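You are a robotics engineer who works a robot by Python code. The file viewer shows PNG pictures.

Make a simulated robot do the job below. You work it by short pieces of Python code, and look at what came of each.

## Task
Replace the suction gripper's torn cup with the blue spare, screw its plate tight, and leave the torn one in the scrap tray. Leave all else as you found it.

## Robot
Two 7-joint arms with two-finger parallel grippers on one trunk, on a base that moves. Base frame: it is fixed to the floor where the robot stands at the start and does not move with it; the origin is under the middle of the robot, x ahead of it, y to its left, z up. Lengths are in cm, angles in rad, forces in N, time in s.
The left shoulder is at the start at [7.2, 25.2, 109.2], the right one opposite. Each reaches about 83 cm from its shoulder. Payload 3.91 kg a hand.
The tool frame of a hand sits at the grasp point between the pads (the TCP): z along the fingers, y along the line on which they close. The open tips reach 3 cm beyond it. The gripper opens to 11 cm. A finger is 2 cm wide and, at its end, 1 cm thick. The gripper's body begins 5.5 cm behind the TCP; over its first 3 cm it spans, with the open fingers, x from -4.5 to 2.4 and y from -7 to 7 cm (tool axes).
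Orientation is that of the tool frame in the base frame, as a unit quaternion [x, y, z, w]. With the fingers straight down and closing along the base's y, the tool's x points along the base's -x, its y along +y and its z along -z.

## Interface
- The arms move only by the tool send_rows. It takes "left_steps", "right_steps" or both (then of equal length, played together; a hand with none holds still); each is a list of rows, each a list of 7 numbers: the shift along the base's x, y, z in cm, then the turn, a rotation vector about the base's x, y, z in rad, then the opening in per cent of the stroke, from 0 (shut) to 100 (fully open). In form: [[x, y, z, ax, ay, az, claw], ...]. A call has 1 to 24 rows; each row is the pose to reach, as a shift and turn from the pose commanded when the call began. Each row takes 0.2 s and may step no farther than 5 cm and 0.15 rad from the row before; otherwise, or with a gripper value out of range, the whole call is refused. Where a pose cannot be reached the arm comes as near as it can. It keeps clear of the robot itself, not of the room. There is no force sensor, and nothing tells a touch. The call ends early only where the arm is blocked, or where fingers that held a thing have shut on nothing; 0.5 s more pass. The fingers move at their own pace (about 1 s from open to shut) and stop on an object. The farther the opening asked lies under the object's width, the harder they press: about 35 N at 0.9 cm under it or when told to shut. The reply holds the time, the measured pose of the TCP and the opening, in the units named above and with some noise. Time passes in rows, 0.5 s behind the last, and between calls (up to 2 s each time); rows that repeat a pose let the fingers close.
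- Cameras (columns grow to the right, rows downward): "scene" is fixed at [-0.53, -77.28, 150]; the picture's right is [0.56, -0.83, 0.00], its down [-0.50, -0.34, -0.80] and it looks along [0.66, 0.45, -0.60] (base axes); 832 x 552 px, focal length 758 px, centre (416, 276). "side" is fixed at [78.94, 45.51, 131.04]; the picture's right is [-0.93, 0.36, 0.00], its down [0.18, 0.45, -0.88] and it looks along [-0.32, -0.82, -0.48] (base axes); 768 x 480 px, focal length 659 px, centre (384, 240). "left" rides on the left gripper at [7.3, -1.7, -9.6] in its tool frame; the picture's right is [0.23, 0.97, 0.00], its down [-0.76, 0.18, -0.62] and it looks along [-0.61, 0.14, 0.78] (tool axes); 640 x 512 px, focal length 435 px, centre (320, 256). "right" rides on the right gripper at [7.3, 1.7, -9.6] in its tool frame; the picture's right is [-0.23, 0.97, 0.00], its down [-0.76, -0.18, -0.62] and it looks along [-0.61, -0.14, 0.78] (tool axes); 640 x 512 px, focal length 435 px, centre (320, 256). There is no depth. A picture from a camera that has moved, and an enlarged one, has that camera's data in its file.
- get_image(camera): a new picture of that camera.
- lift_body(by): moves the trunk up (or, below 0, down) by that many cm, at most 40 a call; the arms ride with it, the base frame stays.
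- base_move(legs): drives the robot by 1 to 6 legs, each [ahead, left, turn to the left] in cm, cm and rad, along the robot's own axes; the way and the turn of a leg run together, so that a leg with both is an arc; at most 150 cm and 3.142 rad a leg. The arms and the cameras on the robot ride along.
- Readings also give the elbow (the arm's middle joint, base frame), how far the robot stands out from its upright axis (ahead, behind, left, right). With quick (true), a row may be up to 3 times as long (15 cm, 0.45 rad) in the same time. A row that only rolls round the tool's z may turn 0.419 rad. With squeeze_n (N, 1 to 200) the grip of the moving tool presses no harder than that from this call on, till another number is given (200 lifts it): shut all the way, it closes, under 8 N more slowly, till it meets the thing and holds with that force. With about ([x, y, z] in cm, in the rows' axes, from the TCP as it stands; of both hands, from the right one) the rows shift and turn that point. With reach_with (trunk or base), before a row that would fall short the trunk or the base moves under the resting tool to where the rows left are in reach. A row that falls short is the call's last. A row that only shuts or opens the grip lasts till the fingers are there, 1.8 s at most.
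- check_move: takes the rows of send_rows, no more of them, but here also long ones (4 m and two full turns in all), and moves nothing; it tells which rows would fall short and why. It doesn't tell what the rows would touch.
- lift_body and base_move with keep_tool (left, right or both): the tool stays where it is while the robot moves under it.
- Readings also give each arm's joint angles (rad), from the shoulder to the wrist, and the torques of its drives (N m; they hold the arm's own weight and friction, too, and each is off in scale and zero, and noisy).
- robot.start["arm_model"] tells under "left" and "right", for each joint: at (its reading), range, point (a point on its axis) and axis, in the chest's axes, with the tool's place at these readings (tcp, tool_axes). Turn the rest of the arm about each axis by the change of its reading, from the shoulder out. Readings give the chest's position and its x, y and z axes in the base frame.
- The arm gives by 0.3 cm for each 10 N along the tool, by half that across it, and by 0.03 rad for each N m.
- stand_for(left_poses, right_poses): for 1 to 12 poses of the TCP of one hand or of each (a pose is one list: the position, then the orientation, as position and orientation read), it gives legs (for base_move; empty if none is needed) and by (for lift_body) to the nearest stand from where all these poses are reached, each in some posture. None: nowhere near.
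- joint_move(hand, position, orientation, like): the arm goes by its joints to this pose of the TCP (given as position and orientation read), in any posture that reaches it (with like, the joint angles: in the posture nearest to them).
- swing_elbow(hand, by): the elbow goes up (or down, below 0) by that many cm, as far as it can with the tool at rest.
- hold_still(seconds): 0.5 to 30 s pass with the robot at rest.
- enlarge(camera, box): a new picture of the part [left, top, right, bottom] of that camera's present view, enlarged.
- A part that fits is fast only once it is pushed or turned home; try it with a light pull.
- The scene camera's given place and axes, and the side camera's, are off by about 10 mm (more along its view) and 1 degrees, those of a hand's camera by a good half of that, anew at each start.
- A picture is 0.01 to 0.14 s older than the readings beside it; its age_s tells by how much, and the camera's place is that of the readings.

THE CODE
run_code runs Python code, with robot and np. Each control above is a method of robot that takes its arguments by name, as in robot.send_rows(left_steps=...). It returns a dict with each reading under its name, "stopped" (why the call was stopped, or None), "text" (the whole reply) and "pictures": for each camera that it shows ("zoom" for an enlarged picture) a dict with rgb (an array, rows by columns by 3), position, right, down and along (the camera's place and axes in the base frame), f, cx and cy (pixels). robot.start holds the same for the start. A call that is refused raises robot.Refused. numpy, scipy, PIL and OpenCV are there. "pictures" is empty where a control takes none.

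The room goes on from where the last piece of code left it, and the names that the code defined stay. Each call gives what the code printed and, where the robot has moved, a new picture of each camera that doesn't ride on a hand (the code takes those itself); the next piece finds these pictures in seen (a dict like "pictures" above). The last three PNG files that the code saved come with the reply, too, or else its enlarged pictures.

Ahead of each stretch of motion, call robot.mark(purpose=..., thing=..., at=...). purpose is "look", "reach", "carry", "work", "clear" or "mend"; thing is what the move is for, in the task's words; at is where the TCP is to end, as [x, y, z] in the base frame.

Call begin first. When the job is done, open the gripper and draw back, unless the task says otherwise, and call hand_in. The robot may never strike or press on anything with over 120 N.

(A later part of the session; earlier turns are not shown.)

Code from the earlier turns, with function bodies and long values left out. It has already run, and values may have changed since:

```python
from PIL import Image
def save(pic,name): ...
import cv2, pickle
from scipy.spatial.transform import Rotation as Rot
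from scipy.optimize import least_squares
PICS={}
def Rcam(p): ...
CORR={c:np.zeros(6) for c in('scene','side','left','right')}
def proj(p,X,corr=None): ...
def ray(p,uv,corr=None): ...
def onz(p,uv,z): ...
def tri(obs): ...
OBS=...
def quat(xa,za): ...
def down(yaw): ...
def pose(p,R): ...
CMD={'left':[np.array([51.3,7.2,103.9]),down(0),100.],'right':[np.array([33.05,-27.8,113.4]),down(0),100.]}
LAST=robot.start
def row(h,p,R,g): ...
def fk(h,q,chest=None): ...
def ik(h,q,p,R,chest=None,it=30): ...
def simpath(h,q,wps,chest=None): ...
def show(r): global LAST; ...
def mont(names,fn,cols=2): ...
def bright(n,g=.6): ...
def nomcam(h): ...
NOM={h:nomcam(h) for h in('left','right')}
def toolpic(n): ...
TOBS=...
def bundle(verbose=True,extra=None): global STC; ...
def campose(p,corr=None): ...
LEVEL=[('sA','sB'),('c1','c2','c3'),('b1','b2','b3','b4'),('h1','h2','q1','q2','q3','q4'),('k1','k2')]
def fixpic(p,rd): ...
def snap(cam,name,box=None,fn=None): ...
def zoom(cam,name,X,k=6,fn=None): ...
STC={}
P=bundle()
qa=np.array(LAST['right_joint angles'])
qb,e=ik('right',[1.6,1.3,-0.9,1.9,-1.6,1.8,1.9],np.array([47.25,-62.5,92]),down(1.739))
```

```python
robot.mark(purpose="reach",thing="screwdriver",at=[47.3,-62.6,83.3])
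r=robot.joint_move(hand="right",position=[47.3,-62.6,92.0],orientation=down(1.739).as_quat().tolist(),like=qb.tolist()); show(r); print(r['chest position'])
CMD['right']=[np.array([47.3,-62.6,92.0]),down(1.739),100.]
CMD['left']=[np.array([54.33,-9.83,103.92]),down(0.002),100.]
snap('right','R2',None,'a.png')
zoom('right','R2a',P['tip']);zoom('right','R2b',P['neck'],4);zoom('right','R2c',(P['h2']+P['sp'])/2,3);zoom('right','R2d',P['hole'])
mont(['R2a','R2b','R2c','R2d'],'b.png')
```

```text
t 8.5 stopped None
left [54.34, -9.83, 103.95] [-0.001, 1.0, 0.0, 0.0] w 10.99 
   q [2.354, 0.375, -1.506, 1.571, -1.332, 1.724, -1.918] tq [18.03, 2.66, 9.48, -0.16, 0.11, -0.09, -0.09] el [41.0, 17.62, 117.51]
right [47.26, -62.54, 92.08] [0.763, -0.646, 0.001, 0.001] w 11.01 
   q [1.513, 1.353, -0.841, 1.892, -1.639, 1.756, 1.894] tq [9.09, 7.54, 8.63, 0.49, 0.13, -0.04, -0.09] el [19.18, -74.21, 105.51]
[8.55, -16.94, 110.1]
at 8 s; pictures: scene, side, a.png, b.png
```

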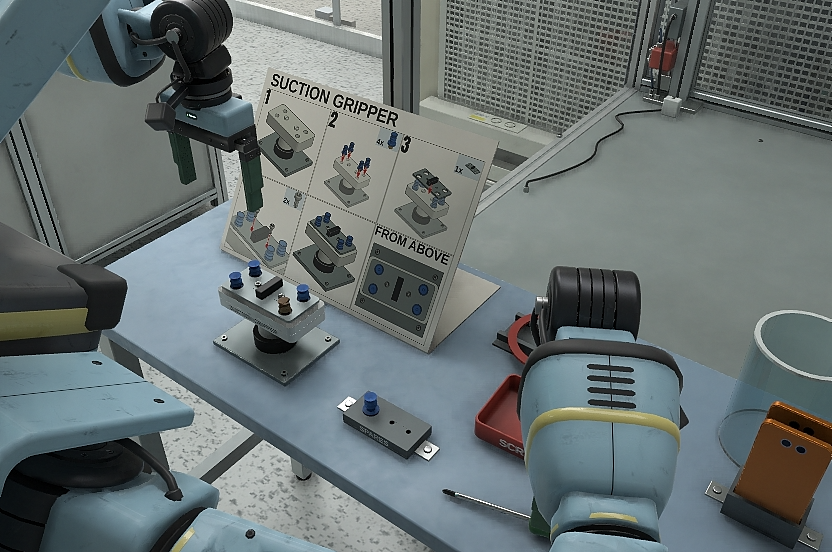

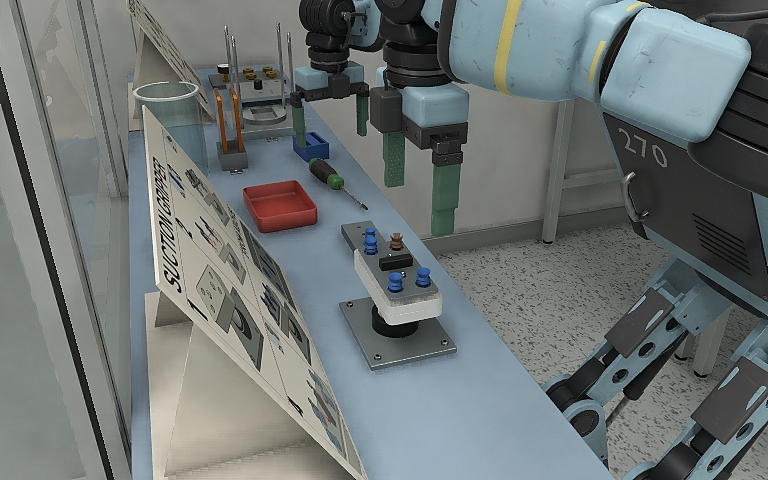

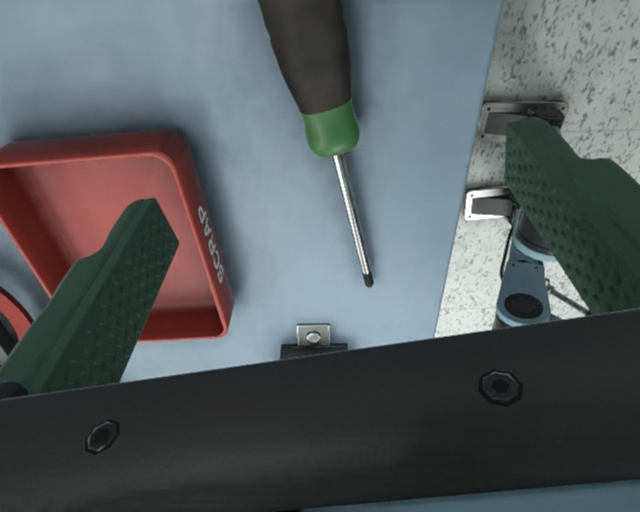

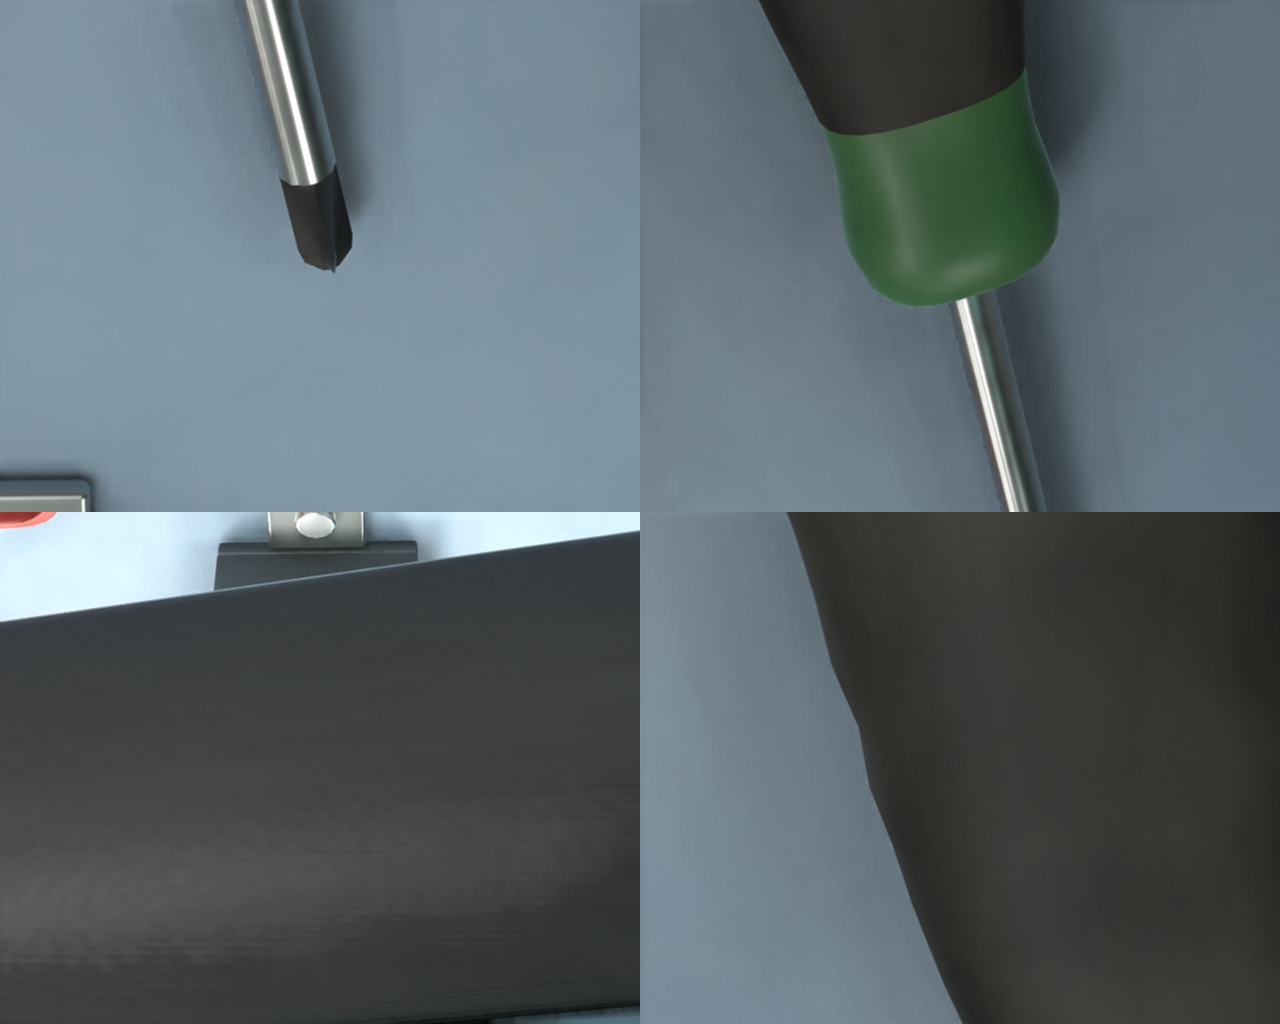

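```python
OBS['tip']['R2a']=(333,266);OBS['k1']['R2c']=(315,13)
P=bundle()
# table height from the block's lower corner
def zat(pic,uv,xy):
    C,d=ray(pic,uv);t=(np.array(xy[:2])-C[:2])@d[:2]/(d[:2]@d[:2]);return C[2]+t*d[2]
print('table',zat('Sb',(516,491),P['q1']),zat('Sb',(146,274),P['q3']),zat('Sb',(657,346),P['q2']))
im=PICS['R2']['rgb'].astype(float);u=(P['tip']-P['neck']);u/=np.linalg.norm(u)
for v in range(4,156,8):
    m=np.where((im[v,240:380,2]-im[v,240:380,1])<4)[0]+240
    z=81.2
    for _ in range(3):
        a,b=onz('R2',(m.min(),v+.5),z),onz('R2',(m.max()+1,v+.5),z);s=(P['neck']-(a+b)/2)@u;z=P['neck'][2]-s*u[2]
    n=np.array([u[1],-u[0],0]);print(v,'s %.2f %.2f'%((P['neck']-a)@u,(P['neck']-b)@u),'%.2f %.2f'%((a-P['neck'])@n,(b-P['neck'])@n))
print(u)
```

```text
scene [0.1655, 0.2905, -1.4298, 0.0077, 0.0007, -0.0066]
side [-0.4918, 0.9639, 0.2484, 0.0018, -0.0007, -0.0052]
left [0.2873, 0.0645, 0.7358, -0.0007, -0.0085, -0.0001]
right [-0.0798, 0.1906, 0.5434, 0.0021, -0.009, -0.004]
tool [ 0.96   5.519  2.959  2.303  2.498 -6.351] cost 33.17921841373096 st rms [0.025 0.018 0.011 0.049 0.058 0.071]
sA [ 53.173 -19.795  89.506] [0.061 0.044 0.128]
sB [ 53.343 -15.385  89.498] [0.061 0.044 0.129]
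c1 [ 51.772 -13.002  90.828] [0.079 0.071 0.129]
c2 [ 55.101 -13.144  90.823] [0.064 0.047 0.129]
c3 [ 54.766 -22.141  90.824] [0.062 0.046 0.127]
b1 [ 49.193 -11.592  81.094] [0.079 0.079 0.137]
b2 [ 48.749 -23.172  81.095] [0.063 0.052 0.137]
b3 [ 57.309 -23.504  81.091] [0.077 0.071 0.136]
b4 [ 57.776 -11.852  81.094] [0.084 0.084 0.138]
h1 [ 49.248 -42.701  81.545] [0.056 0.05  0.132]
h2 [ 49.353 -40.208  81.541] [0.056 0.049 0.131]
sp [ 49.474 -36.935  83.961] [0.056 0.047 0.131]
k1 [ 49.15  -45.597  80.495] [0.055 0.052 0.133]
k2 [ 49.629 -33.204  80.495] [0.058 0.051 0.134]
q1 [ 46.729 -44.301  81.531] [0.055 0.05  0.132]
q2 [ 51.648 -44.489  81.534] [0.058 0.052 0.132]
q3 [ 47.105 -34.337  81.533] [0.055 0.049 0.131]
q4 [ 52.054 -34.539  81.531] [0.059 0.05  0.132]
tip [ 45.103 -50.296  80.514] [0.052 0.053 0.13 ]
neck [ 46.829 -60.324  81.051] [0.069 0.083 0.158]
hole [ 48.15  -68.991  83.189] [0.073 0.085 0.15 ]
[('tip:Sc', [1.0, -2.3]), ('tip:R0c', [-0.2, -2.2])]
table 80.08910151961497 79.95397410329264 79.99695065699241
4 s 6.85 6.06 1.78 -1.53
12 s 6.55 5.78 1.76 -1.48
20 s 6.25 5.47 1.77 -1.50
28 s 5.95 5.16 1.79 -1.48
36 s 5.61 4.85 1.72 -1.46
44 s 5.29 4.54 1.73 -1.44
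52 s 4.96 4.21 1.71 -1.42
60 s 4.62 3.88 1.72 -1.40
68 s 4.27 3.55 1.69 -1.34
76 s 3.90 3.20 1.62 -1.32
84 s 3.53 2.87 1.59 -1.21
92 s 3.14 2.50 1.51 -1.19
100 s 2.74 2.12 1.44 -1.21
108 s 2.33 1.72 1.36 -1.23
116 s 1.94 1.32 1.37 -1.25
124 s 1.53 0.91 1.38 -1.23
132 s 1.12 0.50 1.44 -1.20
140 s 0.70 0.10 1.45 -1.08
148 s 0.25 -0.28 1.42 -0.81
[-0.169  0.984 -0.053]
at 8 s; pictures: none, as the robot has not moved
```

```python
from scipy.interpolate import PchipInterpolator, CubicHermiteSpline
def plan(h,wps,ease=.45):
    # wps: (rows, p or None, R or None, opening in cm or None)
    ps=[CMD[h][0]];Rs=[CMD[h][1]];gs=[CMD[h][2]];ts=[0]
    for n,p,R,g in wps:
        ts.append(ts[-1]+n);ps.append(ps[-1] if p is None else np.array(p,float));Rs.append(Rs[-1] if R is None else R);gs.append(gs[-1] if g is None else g/11*100)
    rv=[(b*a.inv()).as_rotvec() for a,b in zip(Rs,Rs[1:])];L=np.r_[0,np.cumsum([np.linalg.norm(v)+1e-9 for v in rv])]
    Y=np.c_[np.array(ps),L];d=PchipInterpolator(ts,Y).derivative()(ts);d[0]=ease*(Y[1]-Y[0])/ts[1];d[-1]=ease*(Y[-1]-Y[-2])/(ts[-1]-ts[-2])
    S=CubicHermiteSpline(ts,Y,d);out=[]
    for t in range(1,ts[-1]+1):
        y=S(t);i=np.searchsorted(ts,t)-1;s=(y[3]-L[i])/(L[i+1]-L[i])
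        out.append((y[:3],Rot.from_rotvec(rv[i]*s)*Rs[i],float(np.interp(t,ts,gs))))
    return out
def steps(h,T):
    A=[tuple(CMD[h])]+list(T);return max(np.linalg.norm(b[0]-a[0]) for a,b in zip(A,A[1:])),max((b[1]*a[1].inv()).magnitude() for a,b in zip(A,A[1:]))
LOG=[]
def play(left=None,right=None,check=False,quiet=False,**kw):
    global LAST
    T={h:list(t) for h,t in(('left',left),('right',right)) if t};n=max(map(len,T.values()))
    for h in T:
        T[h]+=[T[h][-1]]*(n-len(T[h]))
        if check: print(h,n,'rows, max step',steps(h,T[h]))
    if check:
        idx=np.unique(np.round(np.linspace(0,n-1,min(n,24))).astype(int))
        print(robot.check_move(**{h+'_steps':[row(h,*T[h][i]) for i in idx] for h in T})['text']);return
    k=int(np.ceil(n/24));m=int(np.ceil(n/k))
    for a in range(0,n,m):
        r=robot.send_rows(**{h+'_steps':[row(h,*x) for x in T[h][a:a+m]] for h in T},**kw);LAST=r
        for h in T: CMD[h]=list(T[h][a:a+m][-1])
        if r['stopped']: print(r['text']);raise RuntimeError('stopped')
    for h in T:
        dp=np.array(r[h+'_position'])-CMD[h][0];dr=(Rot.from_quat(r[h+'_orientation'])*CMD[h][1].inv()).as_rotvec()
        LOG.append((h,r['time_s'],CMD[h][0].copy(),CMD[h][1],dp,dr,r[h+'_joint angles'],r[h+'_joint torques']))
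        if not quiet: print('t',r['time_s'],h,r[h+'_position'],'err',dp,dr,'w',r[h+'_gripper_width'],'\n  q',r[h+'_joint angles'],'tq',r[h+'_joint torques'])
    ex=[k for k in r if k not in robot.start]
    if ex: print({k:r[k] for k in ex})
    return r
def mark(purpose,thing,at): robot.mark(purpose=purpose,thing=thing,at=[round(float(v),1) for v in at])
U=np.array([-0.175,0.984,-0.066]);U/=np.linalg.norm(U)
Rpick=quat(-U,np.array([0,0,-1.])+U*U[2]);G=P['tip']-U*(10.2+1.8);Ppick=G-Rpick.apply([0,0,2.1]);print(G,Ppick)
mark('reach','screwdriver',Ppick)
play(right=plan('right',[(4,Ppick+[0,0,2.5],Rpick,5.5),(3,Ppick,None,4.5),(1,None,None,0)]),squeeze_n=200)
snap('right','R3',None,'a.png')
```

```text
[ 47.2   -62.085  81.305] [ 47.175 -61.949  83.4  ]
t 10.8 right [47.17, -61.96, 83.43] err [-0.005 -0.011  0.03 ] [-0.001  0.001 -0.003] w 2.66 
  q [1.4, 1.337, -0.979, 1.918, -1.806, 1.56, 1.939] tq [8.92, 7.88, 8.16, 0.63, 0.01, 0.08, -0.06]
{"right joints allow a turn about the tool's z of": [1.047, -4.887]}
at 11 s; pictures: scene, side, a.png
```

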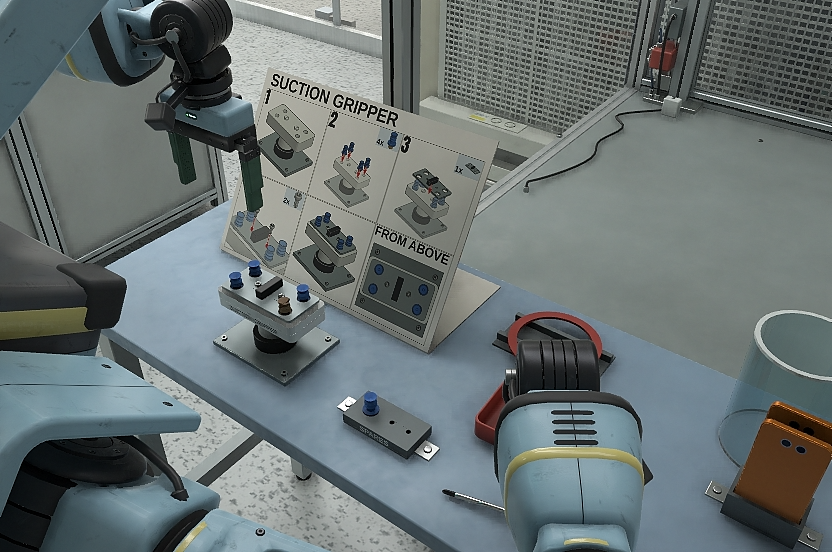

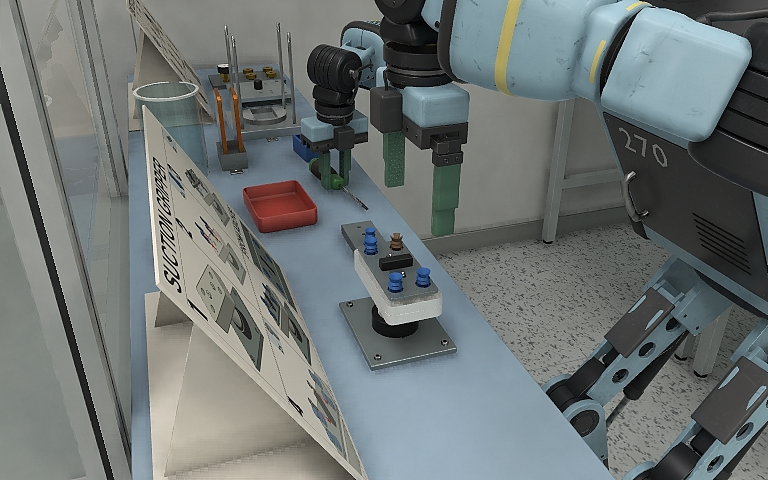

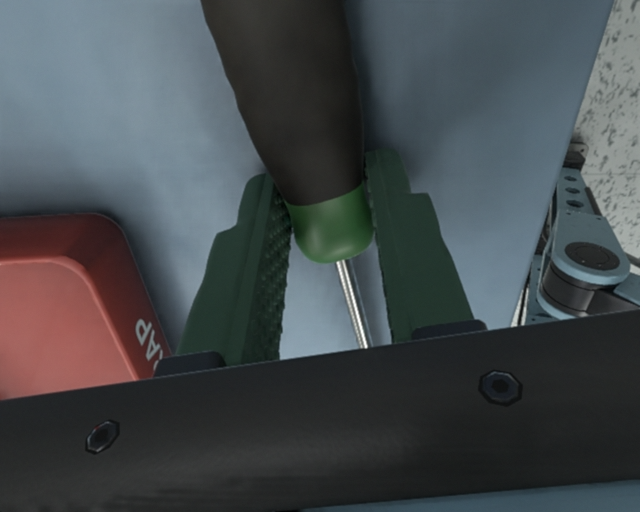

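```python
YAW=-0.0385
az=np.pi/2+YAW;Rh=quat([0,0,1],[np.cos(az),np.sin(az),0]);HX=np.array([50,-27,104.5]);Ph=HX-Rh.apply([0,0,2.1])
Rmid=quat([1,-.35,.5],[.15,.6,-.75])
Tr=plan('right',[(3,Ppick+[0,0.3,5],None,None),(11,[48,-46,99],Rmid,None),(16,Ph,Rh,None)])
Tl=plan('left',[(14,[53,-13,114],down(YAW/2),8),(16,HX+[0,0,13],down(YAW),5.2)])
print((Rmid*Rpick.inv()).magnitude(),(Rh*Rmid.inv()).magnitude(),(Rh*Rpick.inv()).as_rotvec())
play(left=Tl,right=Tr,check=True)
play(left=Tl+[(HX+[0,0,5.3],down(YAW),47.)],right=Tr,check=True)
for p,R,g in Tr[::3]: print(np.round(p+R.apply([-12,0,2.1]),1),np.round(p+R.apply([8.5,0,2.1]),1))
```

```text
1.5294587937260884 1.6551927900202192 [ 0.141 -2.042  2.173]
left 30 rows, max step (np.float64(1.1655829983555617), 0.0018046328788518314)
right 30 rows, max step (np.float64(2.064463665306912), 0.18526286655571678)
every row is in reach
left 31 rows, max step (np.float64(7.700000000000003), 0.0018046328788518314)
right 31 rows, max step (np.float64(2.064463665306912), 0.18526286655571678)
every row is in reach
[ 45.1 -50.2  81.9] [ 48.7 -70.4  83.2]
[ 44.9 -49.6  86.9] [ 48.9 -69.7  88.1]
[ 42.1 -47.   91.1] [ 51.5 -65.2  91.1]
[ 38.4 -44.8  94.3] [ 55.  -56.9  94.2]
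[ 36.6 -44.   95.5] [ 56.6 -47.7  97.6]
[ 37.4 -42.3  94.6] [ 56.7 -41.9 101.4]
[ 39.8 -39.3  93. ] [ 55.9 -37.1 105.5]
[ 42.9 -35.7  91.9] [ 54.3 -33.  108.8]
[ 46.2 -32.   91.7] [ 52.4 -30.  111.1]
[ 48.8 -28.6  92.1] [ 50.8 -27.9 112.5]
at 11 s; pictures: scene, side
```

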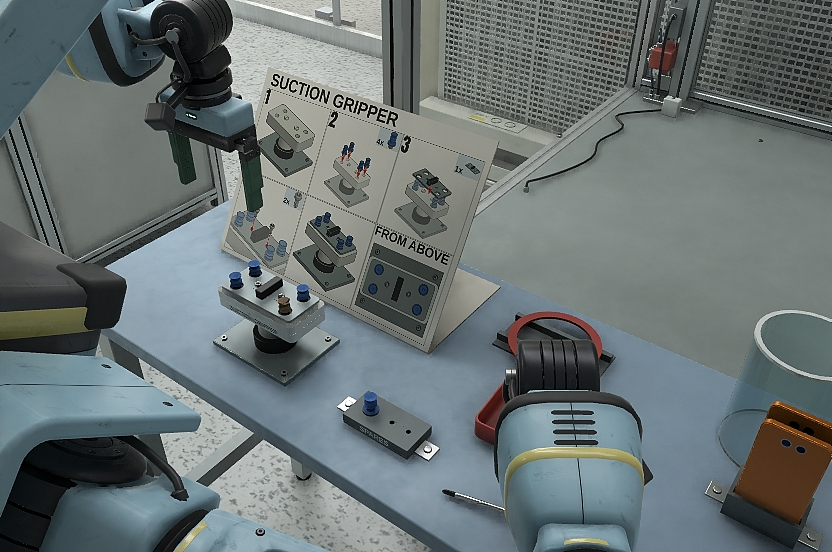

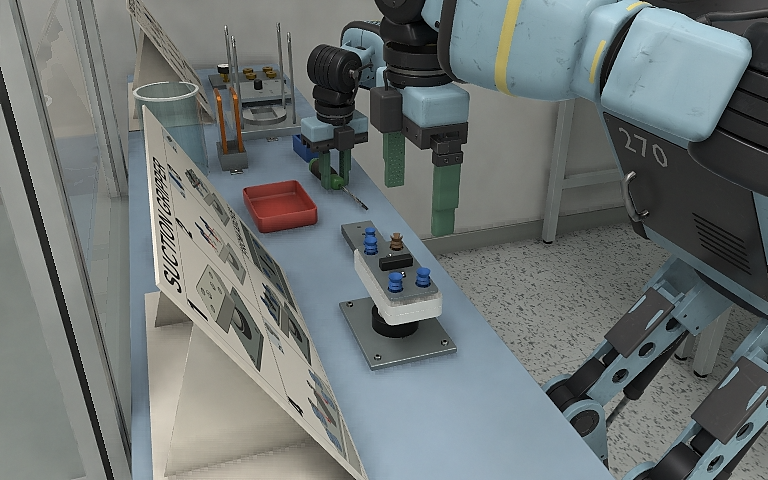

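```python
def plan(h,wps,ease=.45,wmax=.146,vmax=4.):
    ps=[CMD[h][0]];Rs=[CMD[h][1]];gs=[CMD[h][2]];ts=[0]
    for n,p,R,g in wps:
        ts.append(ts[-1]+n);ps.append(ps[-1] if p is None else np.array(p,float));Rs.append(Rs[-1] if R is None else R);gs.append(gs[-1] if g is None else g/11*100)
    rv=[(b*a.inv()).as_rotvec() for a,b in zip(Rs,Rs[1:])];L=np.r_[0,np.cumsum([np.linalg.norm(v)+1e-9 for v in rv])]
    Y=np.c_[np.array(ps),L];d=PchipInterpolator(ts,Y).derivative()(ts);d[0]=ease*(Y[1]-Y[0])/ts[1];d[-1]=ease*(Y[-1]-Y[-2])/(ts[-1]-ts[-2])
    S=CubicHermiteSpline(ts,Y,d);tt=np.linspace(0,ts[-1],int(ts[-1]*20)+1);D=np.diff(S(tt),axis=0)
    c=np.r_[0,np.cumsum(np.max([np.diff(tt),np.linalg.norm(D[:,:3],axis=1)/vmax,D[:,3]/wmax],axis=0))];n=int(np.ceil(c[-1]-1e-6));out=[]
    for t in np.interp(np.arange(1,n+1)*c[-1]/n,c,tt):
        t=min(round(t,6),ts[-1]);y=S(t);i=np.searchsorted(ts,t)-1;s=(y[3]-L[i])/(L[i+1]-L[i])
        out.append((y[:3],Rot.from_rotvec(rv[i]*s)*Rs[i],float(np.interp(t,ts,gs))))
    return out
Rmid=quat([.9,-.45,.5],[.33,.58,-.7])
Tr=plan('right',[(2,Ppick+[0,0.2,3],None,None),(7,[48,-46,99],Rmid,None),(9,Ph,Rh,None)],wmax=.148)
n=len(Tr)
Tl=plan('left',[(n//2,[53,-14,115],down(YAW/2),8),(n-n//2,HX+[0,0,12.7],down(YAW),5.2)])
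print(n,steps('right',Tr))
txt=robot.check_move(left_steps=[row('left',*x) for x in Tl[-24:]],right_steps=[row('right',*x) for x in Tr[-24:]])['text'];print(txt)
if txt.startswith('every'):
    mark('carry','screwdriver',Ph)
    play(left=Tl,right=Tr)
    snap('left','L4',None,'a.png');snap('right','R4',None,'b.png')
```

```text
24 (np.float64(2.4348957711334096), 0.14727379735703025)
every row is in reach
t 16.2 left [49.94, -26.93, 117.15] err [-0.06  0.07 -0.05] [0.    0.    0.003] w 5.12 
  q [2.62, -0.175, -1.438, 0.965, -1.152, 1.876, -1.937] tq [16.82, 7.2, 7.16, -1.13, 0.08, -0.07, -0.12]
t 16.2 right [49.86, -29.12, 104.54] err [-0.059 -0.022  0.04 ] [ 0.     0.    -0.001] w 2.65 
  q [1.189, 0.827, -0.532, 2.0, -0.866, 0.869, -0.963] tq [11.99, 5.5, 7.62, 3.13, 0.72, -0.75, 0.01]
{"left joints allow a turn about the tool's z of": [0.349, -2.094], "right joints allow a turn about the tool's z of": [5.411, -2.269]}
at 16 s; pictures: scene, side, a.png, b.png
```

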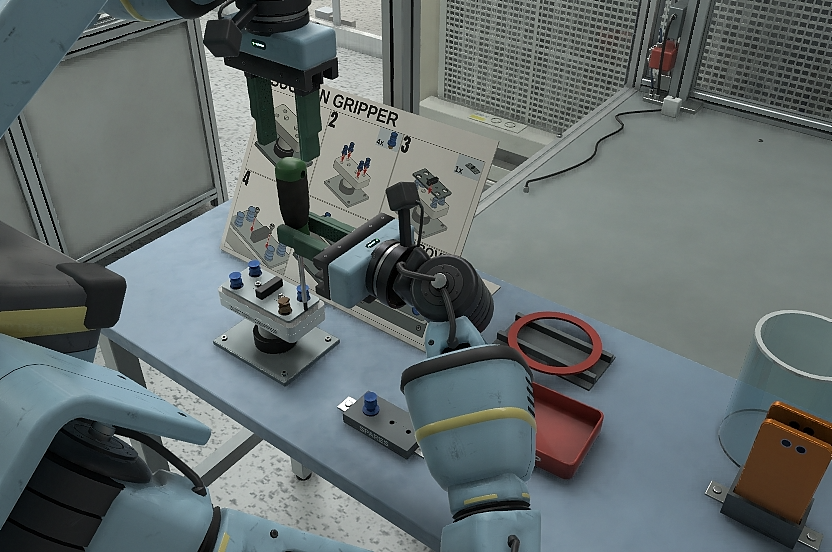

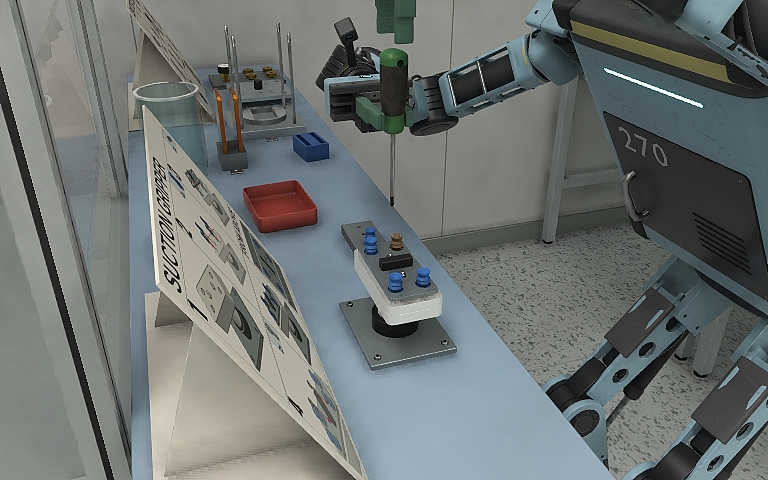

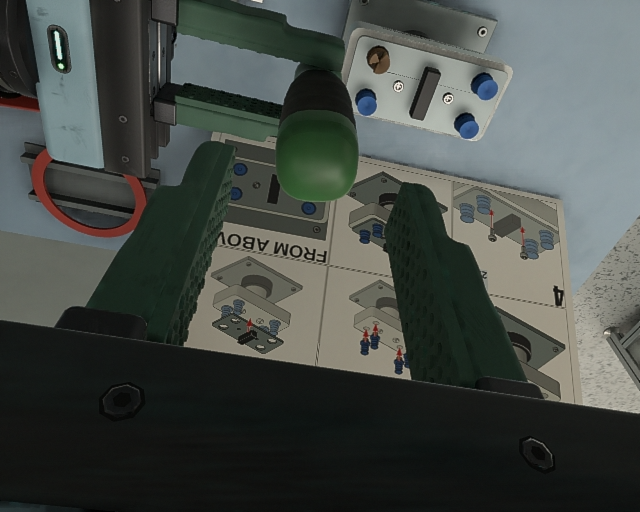

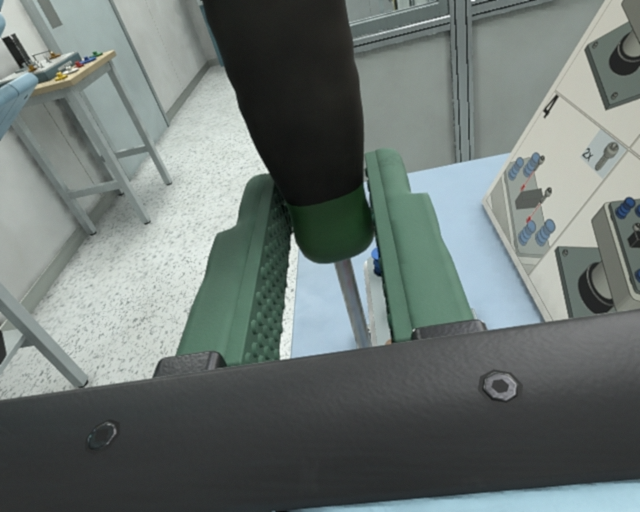

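```python
for c,s in(('scene','S'),('side','D')):
    zoom(c,s+'4t',HX+[0,0,-9]);zoom(c,s+'4h',HX+[0,0,4.5])
mont(['S4h','D4h','S4t','D4t'],'a.png')
zoom('left','L4a',(P['sA']+P['sB'])/2+[0,0,.5],3.6,'b.png')
for n in('S4h','D4h','S4t','D4t'): print(n,proj(n,[HX+[0,0,8.5],HX+[0,0,7],HX+[0,0,-12]]))
```

```text
S4h [[394.552  77.844]
 [402.42  153.455]
 [488.856 984.152]]
D4h [[388.716  37.205]
 [387.85  115.002]
 [378.121 988.956]]
S4t [[ 334.752 -514.756]
 [ 342.62  -439.145]
 [ 429.056  391.552]]
D4t [[ 394.716 -586.795]
 [ 393.85  -508.998]
 [ 384.121  364.956]]
at 16 s; pictures: a.png, b.png
```

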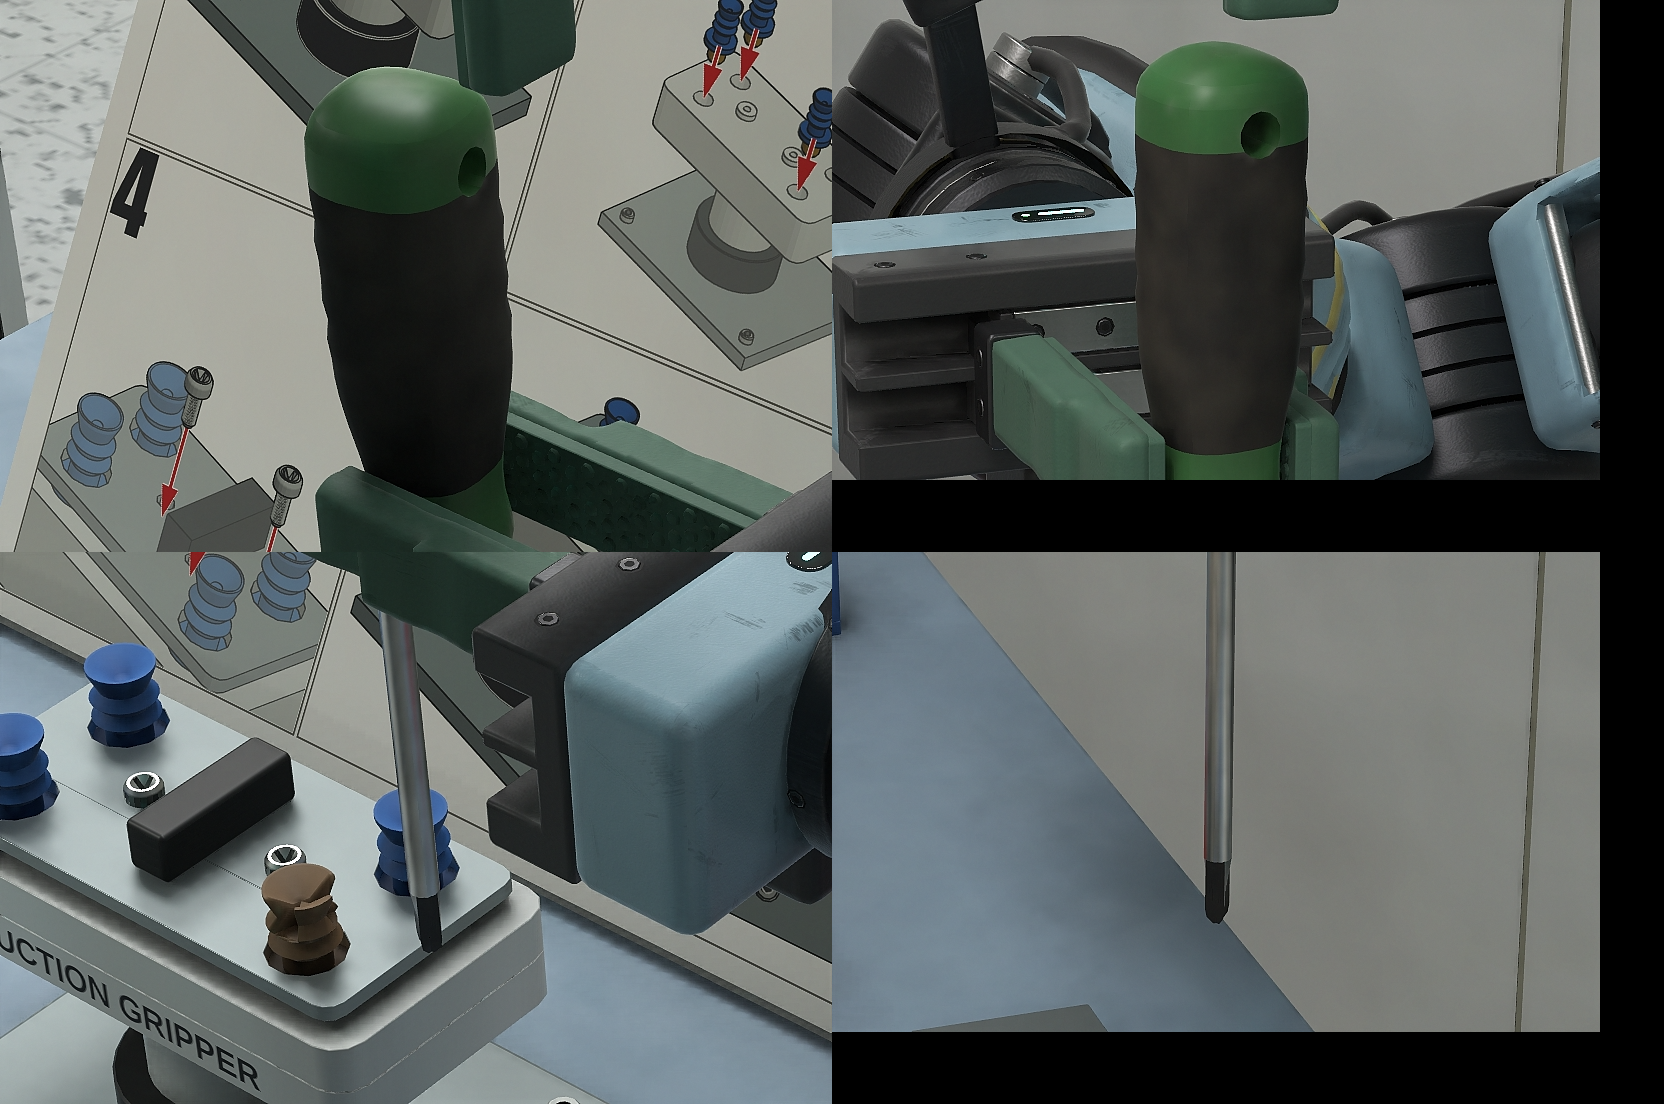

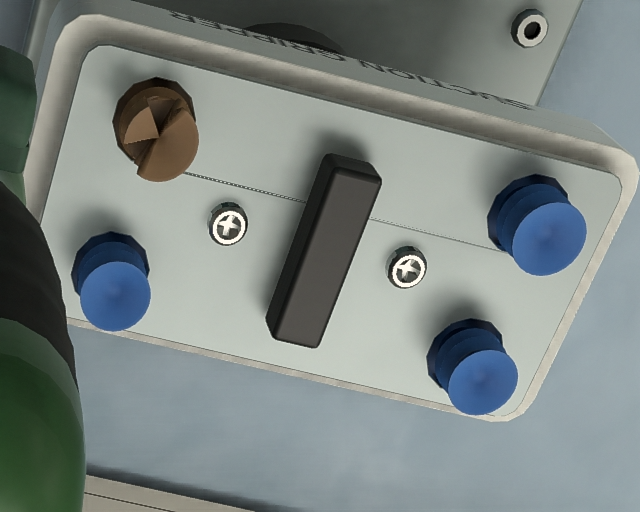

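```python
for k,v in {'sA':(228,227),'sB':(407.5,270.5),'c1':(548,239),'c2':(482.5,382),'c3':(115,296.5),'b1':(532,29)}.items(): OBS[k]['L4a']=v
P=bundle(False);print(P['sA'],P['sB'])
PL=HX+[0,0,5.3]
mark('reach','screwdriver',PL)
play(left=plan('left',[(6,PL,None,4.6),(1,None,None,0)]),squeeze_n=200)
snap('left','L5',None,'a.png');snap('right','R5',None,'b.png')
zoom('scene','S5',HX+[0,0,1],3.2);zoom('side','D5',HX+[0,0,1],3.2);mont(['S5','D5'],'c.png')
```

```text
[ 53.169 -19.785  89.52 ] [ 53.339 -15.381  89.509]
t 18.3 left [49.9, -26.95, 109.85] err [-0.1   0.05  0.05] [-0.    -0.002  0.001] w 2.88 
  q [2.524, -0.11, -1.517, 1.178, -1.182, 1.731, -1.848] tq [17.05, 5.27, 8.43, -1.28, 0.17, -0.36, -0.08]
{"left joints allow a turn about the tool's z of": [1.222, -4.363]}
at 18 s; pictures: scene, side, a.png, b.png, c.png
```

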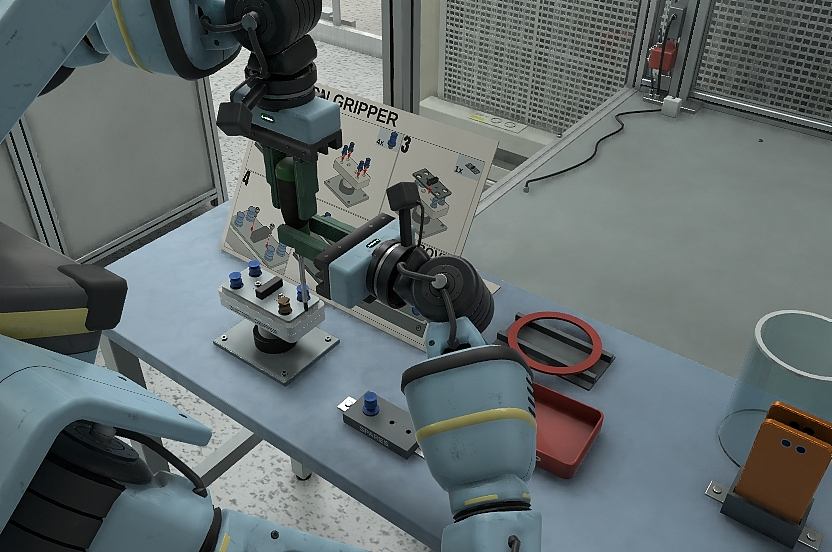

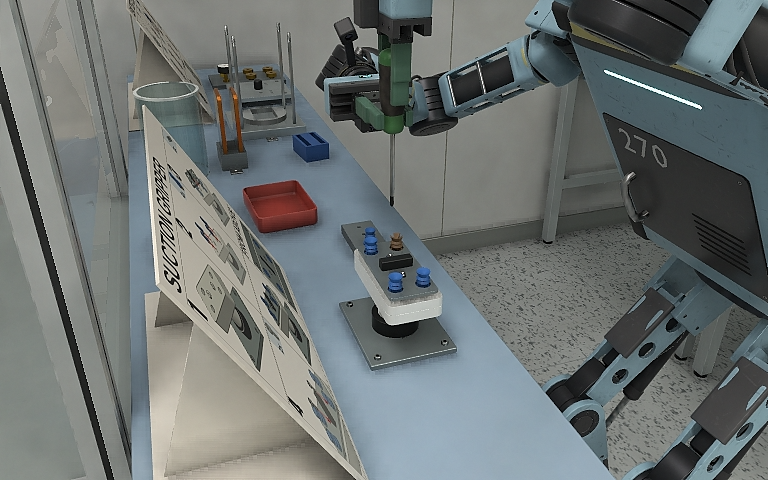

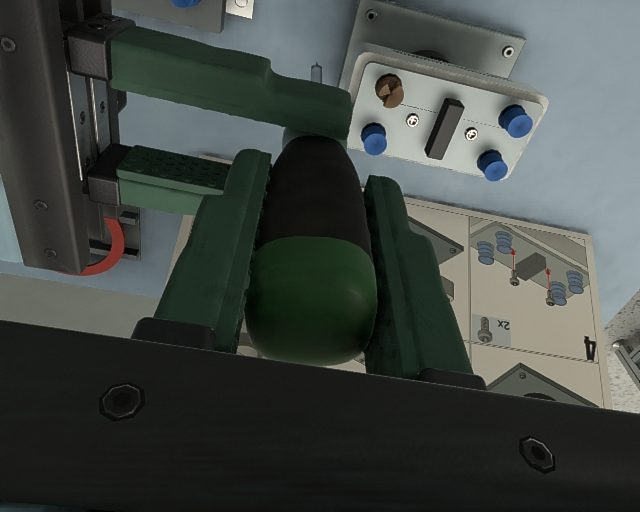

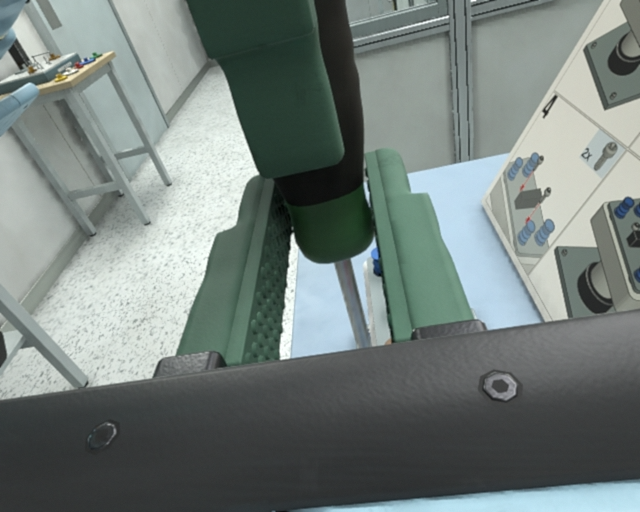

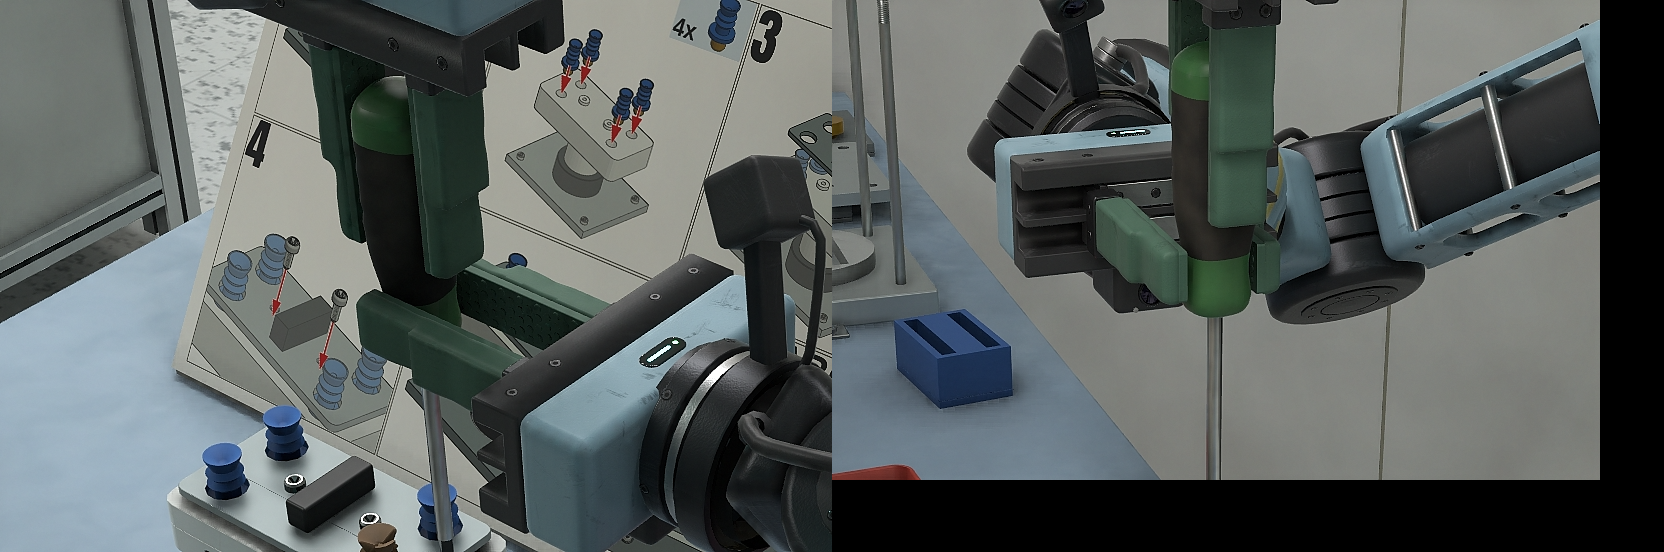

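```python
zoom('left','L5a',(P['sA']+P['sB'])/2+[0,0,.5],3.2)
CMD['left'][0]=CMD['left'][0]+[-.07,.05,0]
PL=CMD['left'][0].copy()
RW=np.array([51,-38,101.])
mark('clear','screwdriver',RW)
play(right=plan('right',[(1,None,None,6.0),(3,Ph+[-.15,-4,0],None,None),(3,RW,None,None)]))
TL=17.3
def scr(n,dz): return np.array([P[n][0],P[n][1],89.52+TL+dz])
mark('carry','screwdriver to the first screw',scr('sA',.4))
play(left=plan('left',[(5,scr('sA',2.2),None,None),(3,scr('sA',.4),None,None)]))
def look(tag,X,fn='a.png',k=6,cams=('scene','side','left','right'),crop=None):
    ims=[]
    for c in cams:
        n={'scene':'S','side':'D','left':'L','right':'R'}[c]+tag;p=zoom(c,n,X,k)
        if crop:
            u,v=proj(p,X);H,W=p['rgb'].shape[:2];w,h=int(600/crop),int(480/crop)
            l=int(min(max(u-w/2,0),W-w));t=int(min(max(v-h/2,0),H-h))
            p['rgb']=cv2.resize(p['rgb'][t:t+h,l:l+w],None,fx=crop,fy=crop,interpolation=cv2.INTER_CUBIC);p['f']*=crop;p['cx']=(p['cx']-l)*crop;p['cy']=(p['cy']-t)*crop
        ims.append(n)
    mont(ims,fn)
look('6',P['sA']+[0,0,.3],crop=2)
save(PICS['L5a'],'b.png');mont(['_left','_right'],'c.png')
```

```text
t 20.6 right [50.93, -38.0, 101.0] err [-0.07  0.    0.  ] [ 0.003  0.003 -0.003] w 5.96 
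  q [1.025, 0.925, -0.372, 1.848, -0.684, 1.087, -1.19] tq [11.53, 7.56, 7.31, 2.89, 0.8, -0.26, -0.07]
{"right joints allow a turn about the tool's z of": [4.712, -2.094]}
t 22.5 left [53.16, -19.65, 107.2] err [-0.009  0.135 -0.02 ] [-0.    -0.002  0.001] w 2.88 
  q [2.454, 0.091, -1.543, 1.335, -1.239, 1.709, -1.908] tq [18.54, 4.89, 9.12, -0.75, 0.05, -0.14, -0.06]
{"left joints allow a turn about the tool's z of": [1.047, -5.236]}
at 23 s; pictures: scene, side, a.png, b.png, c.png
```

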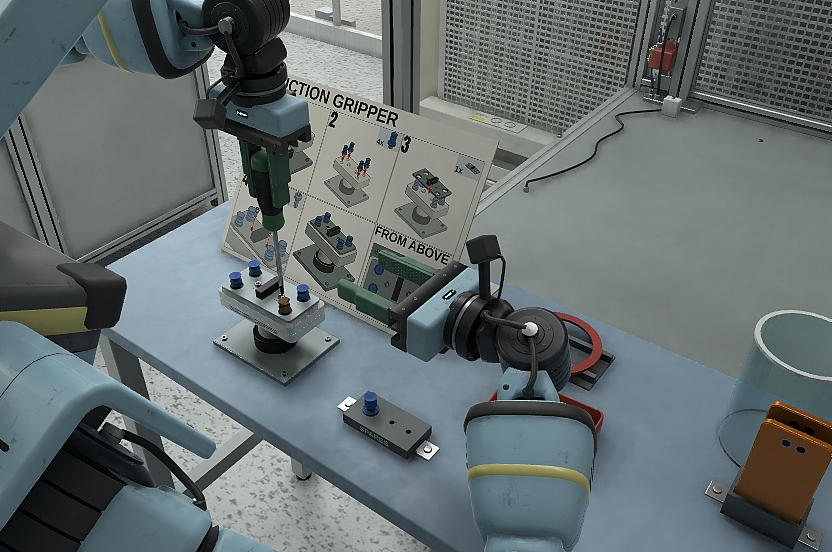

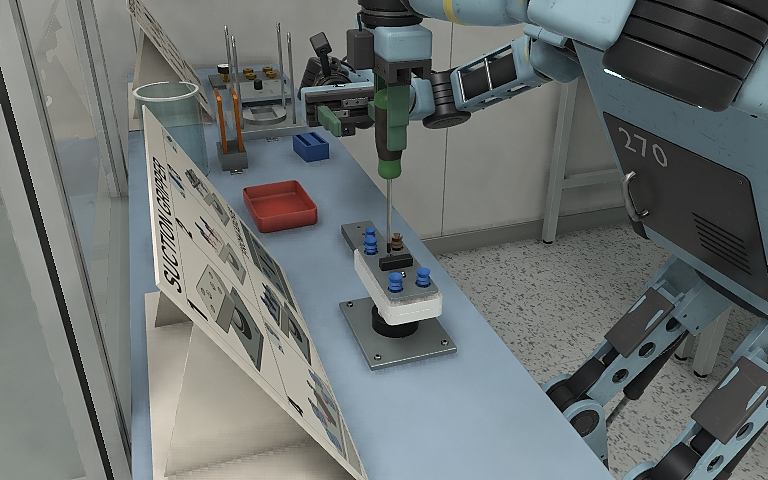

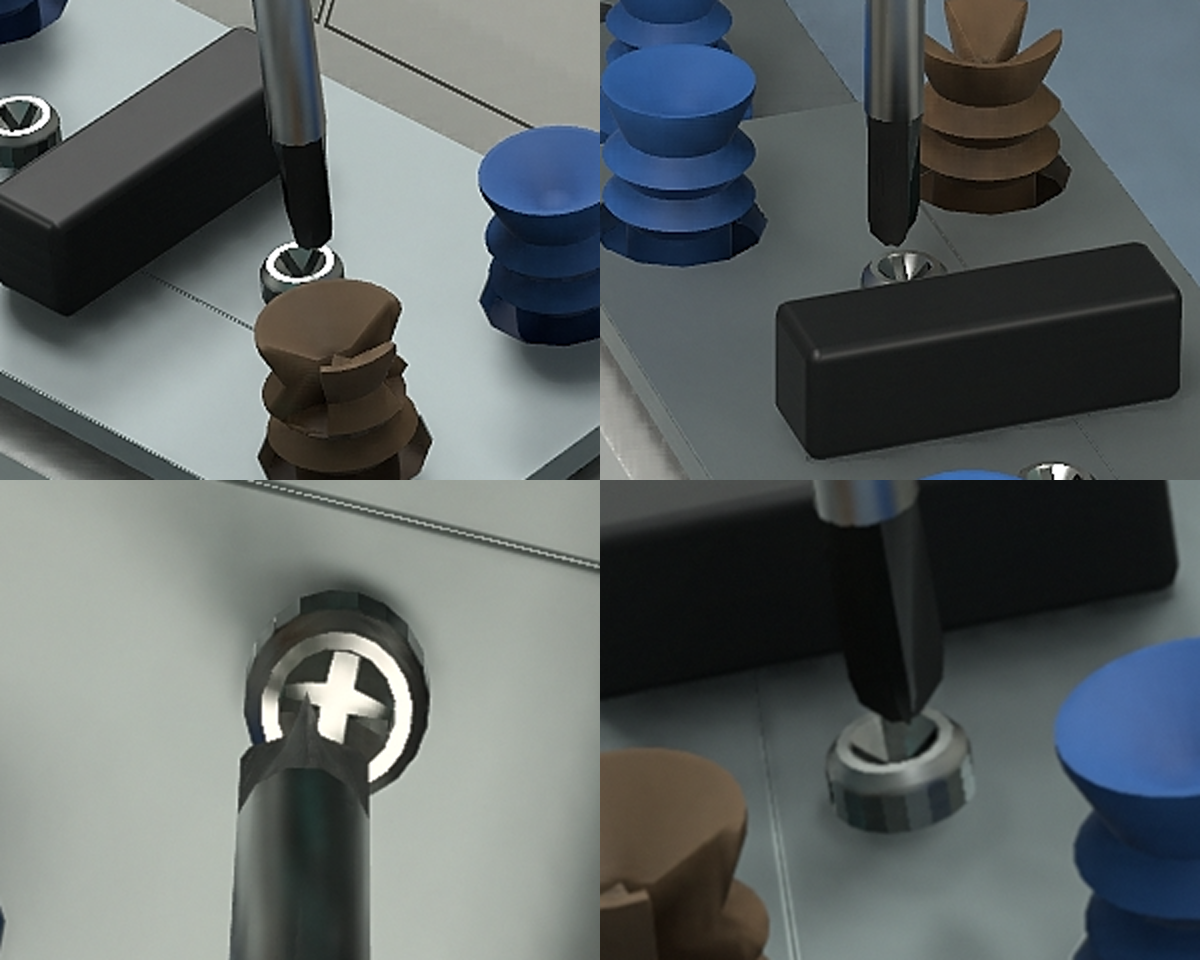

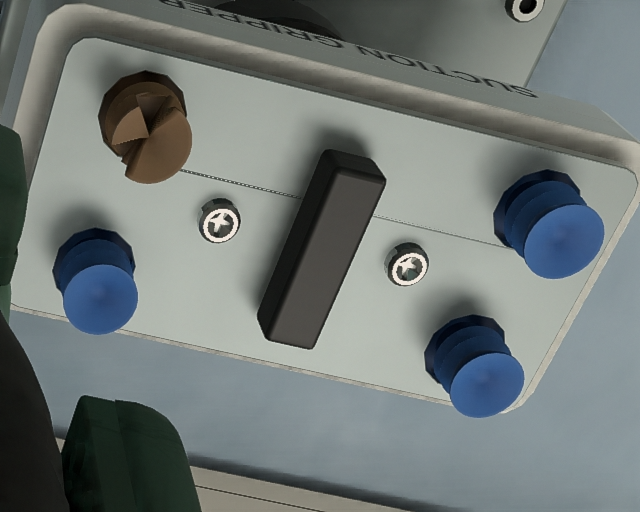

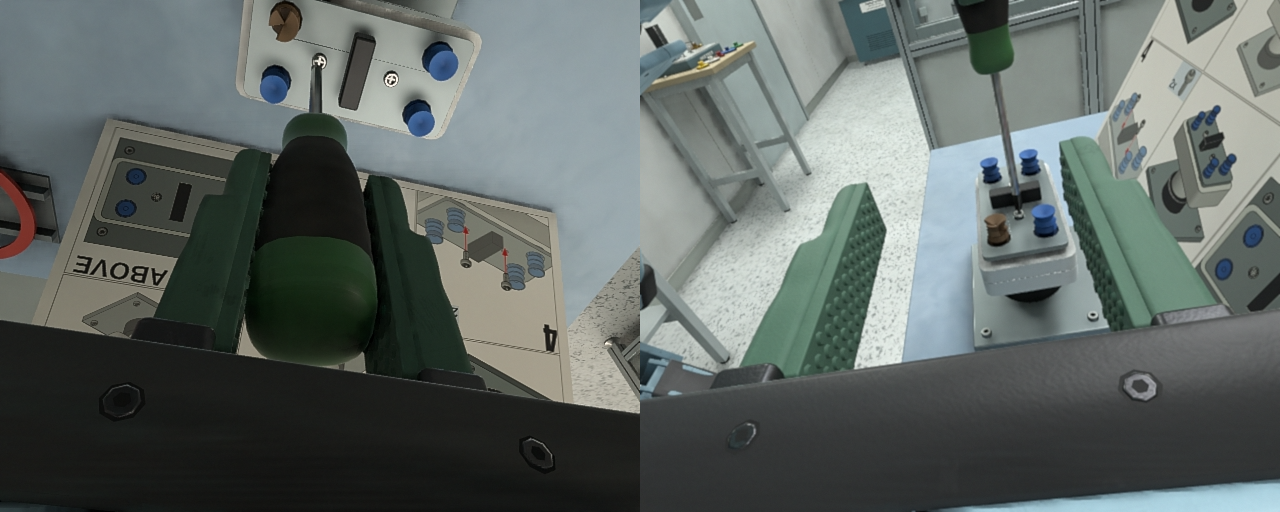

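```python
for k,v in {'sA':(219,223.5),'sB':(409.5,267.5),'c1':(563.5,241),'c2':(487.5,384),'c3':(100,299)}.items(): OBS[k]['L5a']=v
OBS['sA'].update({'S6':(300,263),'D6':(304,267),'L6':(337,229),'R6':(296,258)})
OBS['t6']={'S6':(311,246),'D6':(292,243),'R6':(302,235)}
zoom('right','R6a',(P['sA']+P['sB'])/2+[0,0,.5],4);zoom('right','R6b',(P['b2']+P['b3'])/2,4);zoom('left','L6a',(P['sA']+P['sB'])/2+[0,0,.5],2.8)
mont(['R6a','R6b'],'a.png');save(PICS['L6a'],'b.png')
P=bundle();print(P['t6']-P['sA'],proj('L6',P['t6']))
print('tip in tool',onz(toolpic('L6'),proj('L6',P['t6']),17.35))
```

```text
scene [0.1891, 0.2072, -1.4911, 0.0076, 0.0001, -0.0068]
side [-0.3912, 0.7765, 0.1401, 0.0005, -0.0016, -0.0059]
left [0.2964, 0.0845, 0.6731, -0.0014, -0.0091, -0.0001]
right [-0.0894, 0.2101, 0.4804, 0.0013, -0.0084, -0.0039]
tool [ 0.962  5.531  2.918  2.328  2.496 -6.417] cost 40.14449609367907 st rms [0.036 0.016 0.012 0.045 0.078 0.062]
sA [ 53.14  -19.748  89.614] [0.04  0.031 0.058]
sB [ 53.312 -15.35   89.606] [0.042 0.034 0.062]
c1 [ 51.703 -13.007  90.927] [0.044 0.042 0.063]
c2 [ 55.072 -13.118  90.92 ] [0.044 0.038 0.063]
c3 [ 54.739 -22.101  90.92 ] [0.042 0.032 0.061]
b1 [ 49.141 -11.574  81.189] [0.054 0.053 0.075]
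b2 [ 48.735 -23.141  81.188] [0.052 0.044 0.075]
b3 [ 57.289 -23.475  81.184] [0.067 0.063 0.074]
b4 [ 57.741 -11.83   81.187] [0.072 0.081 0.077]
h1 [ 49.253 -42.668  81.617] [0.049 0.041 0.074]
h2 [ 49.357 -40.174  81.613] [0.048 0.04  0.073]
sp [ 49.472 -36.903  84.039] [0.048 0.038 0.074]
k1 [ 49.16  -45.565  80.562] [0.049 0.043 0.077]
k2 [ 49.632 -33.168  80.563] [0.05  0.041 0.078]
q1 [ 46.734 -44.27   81.602] [0.048 0.042 0.074]
q2 [ 51.655 -44.455  81.605] [0.051 0.043 0.074]
q3 [ 47.105 -34.304  81.604] [0.046 0.039 0.074]
q4 [ 52.056 -34.503  81.603] [0.051 0.04  0.074]
tip [ 45.112 -50.268  80.576] [0.046 0.046 0.078]
neck [ 46.849 -60.3    81.106] [0.064 0.077 0.114]
hole [ 48.178 -68.969  83.241] [0.068 0.08  0.103]
t6 [ 53.204 -19.87   89.852] [0.04  0.034 0.058]
[('tip:Sc', [1.0, -2.2]), ('tip:R0c', [-0.3, -2.3])]
[ 0.064 -0.122  0.237] [308.904 251.487]
tip in tool [-0.064 -0.088 17.35 ]
at 23 s; pictures: a.png, b.png
```

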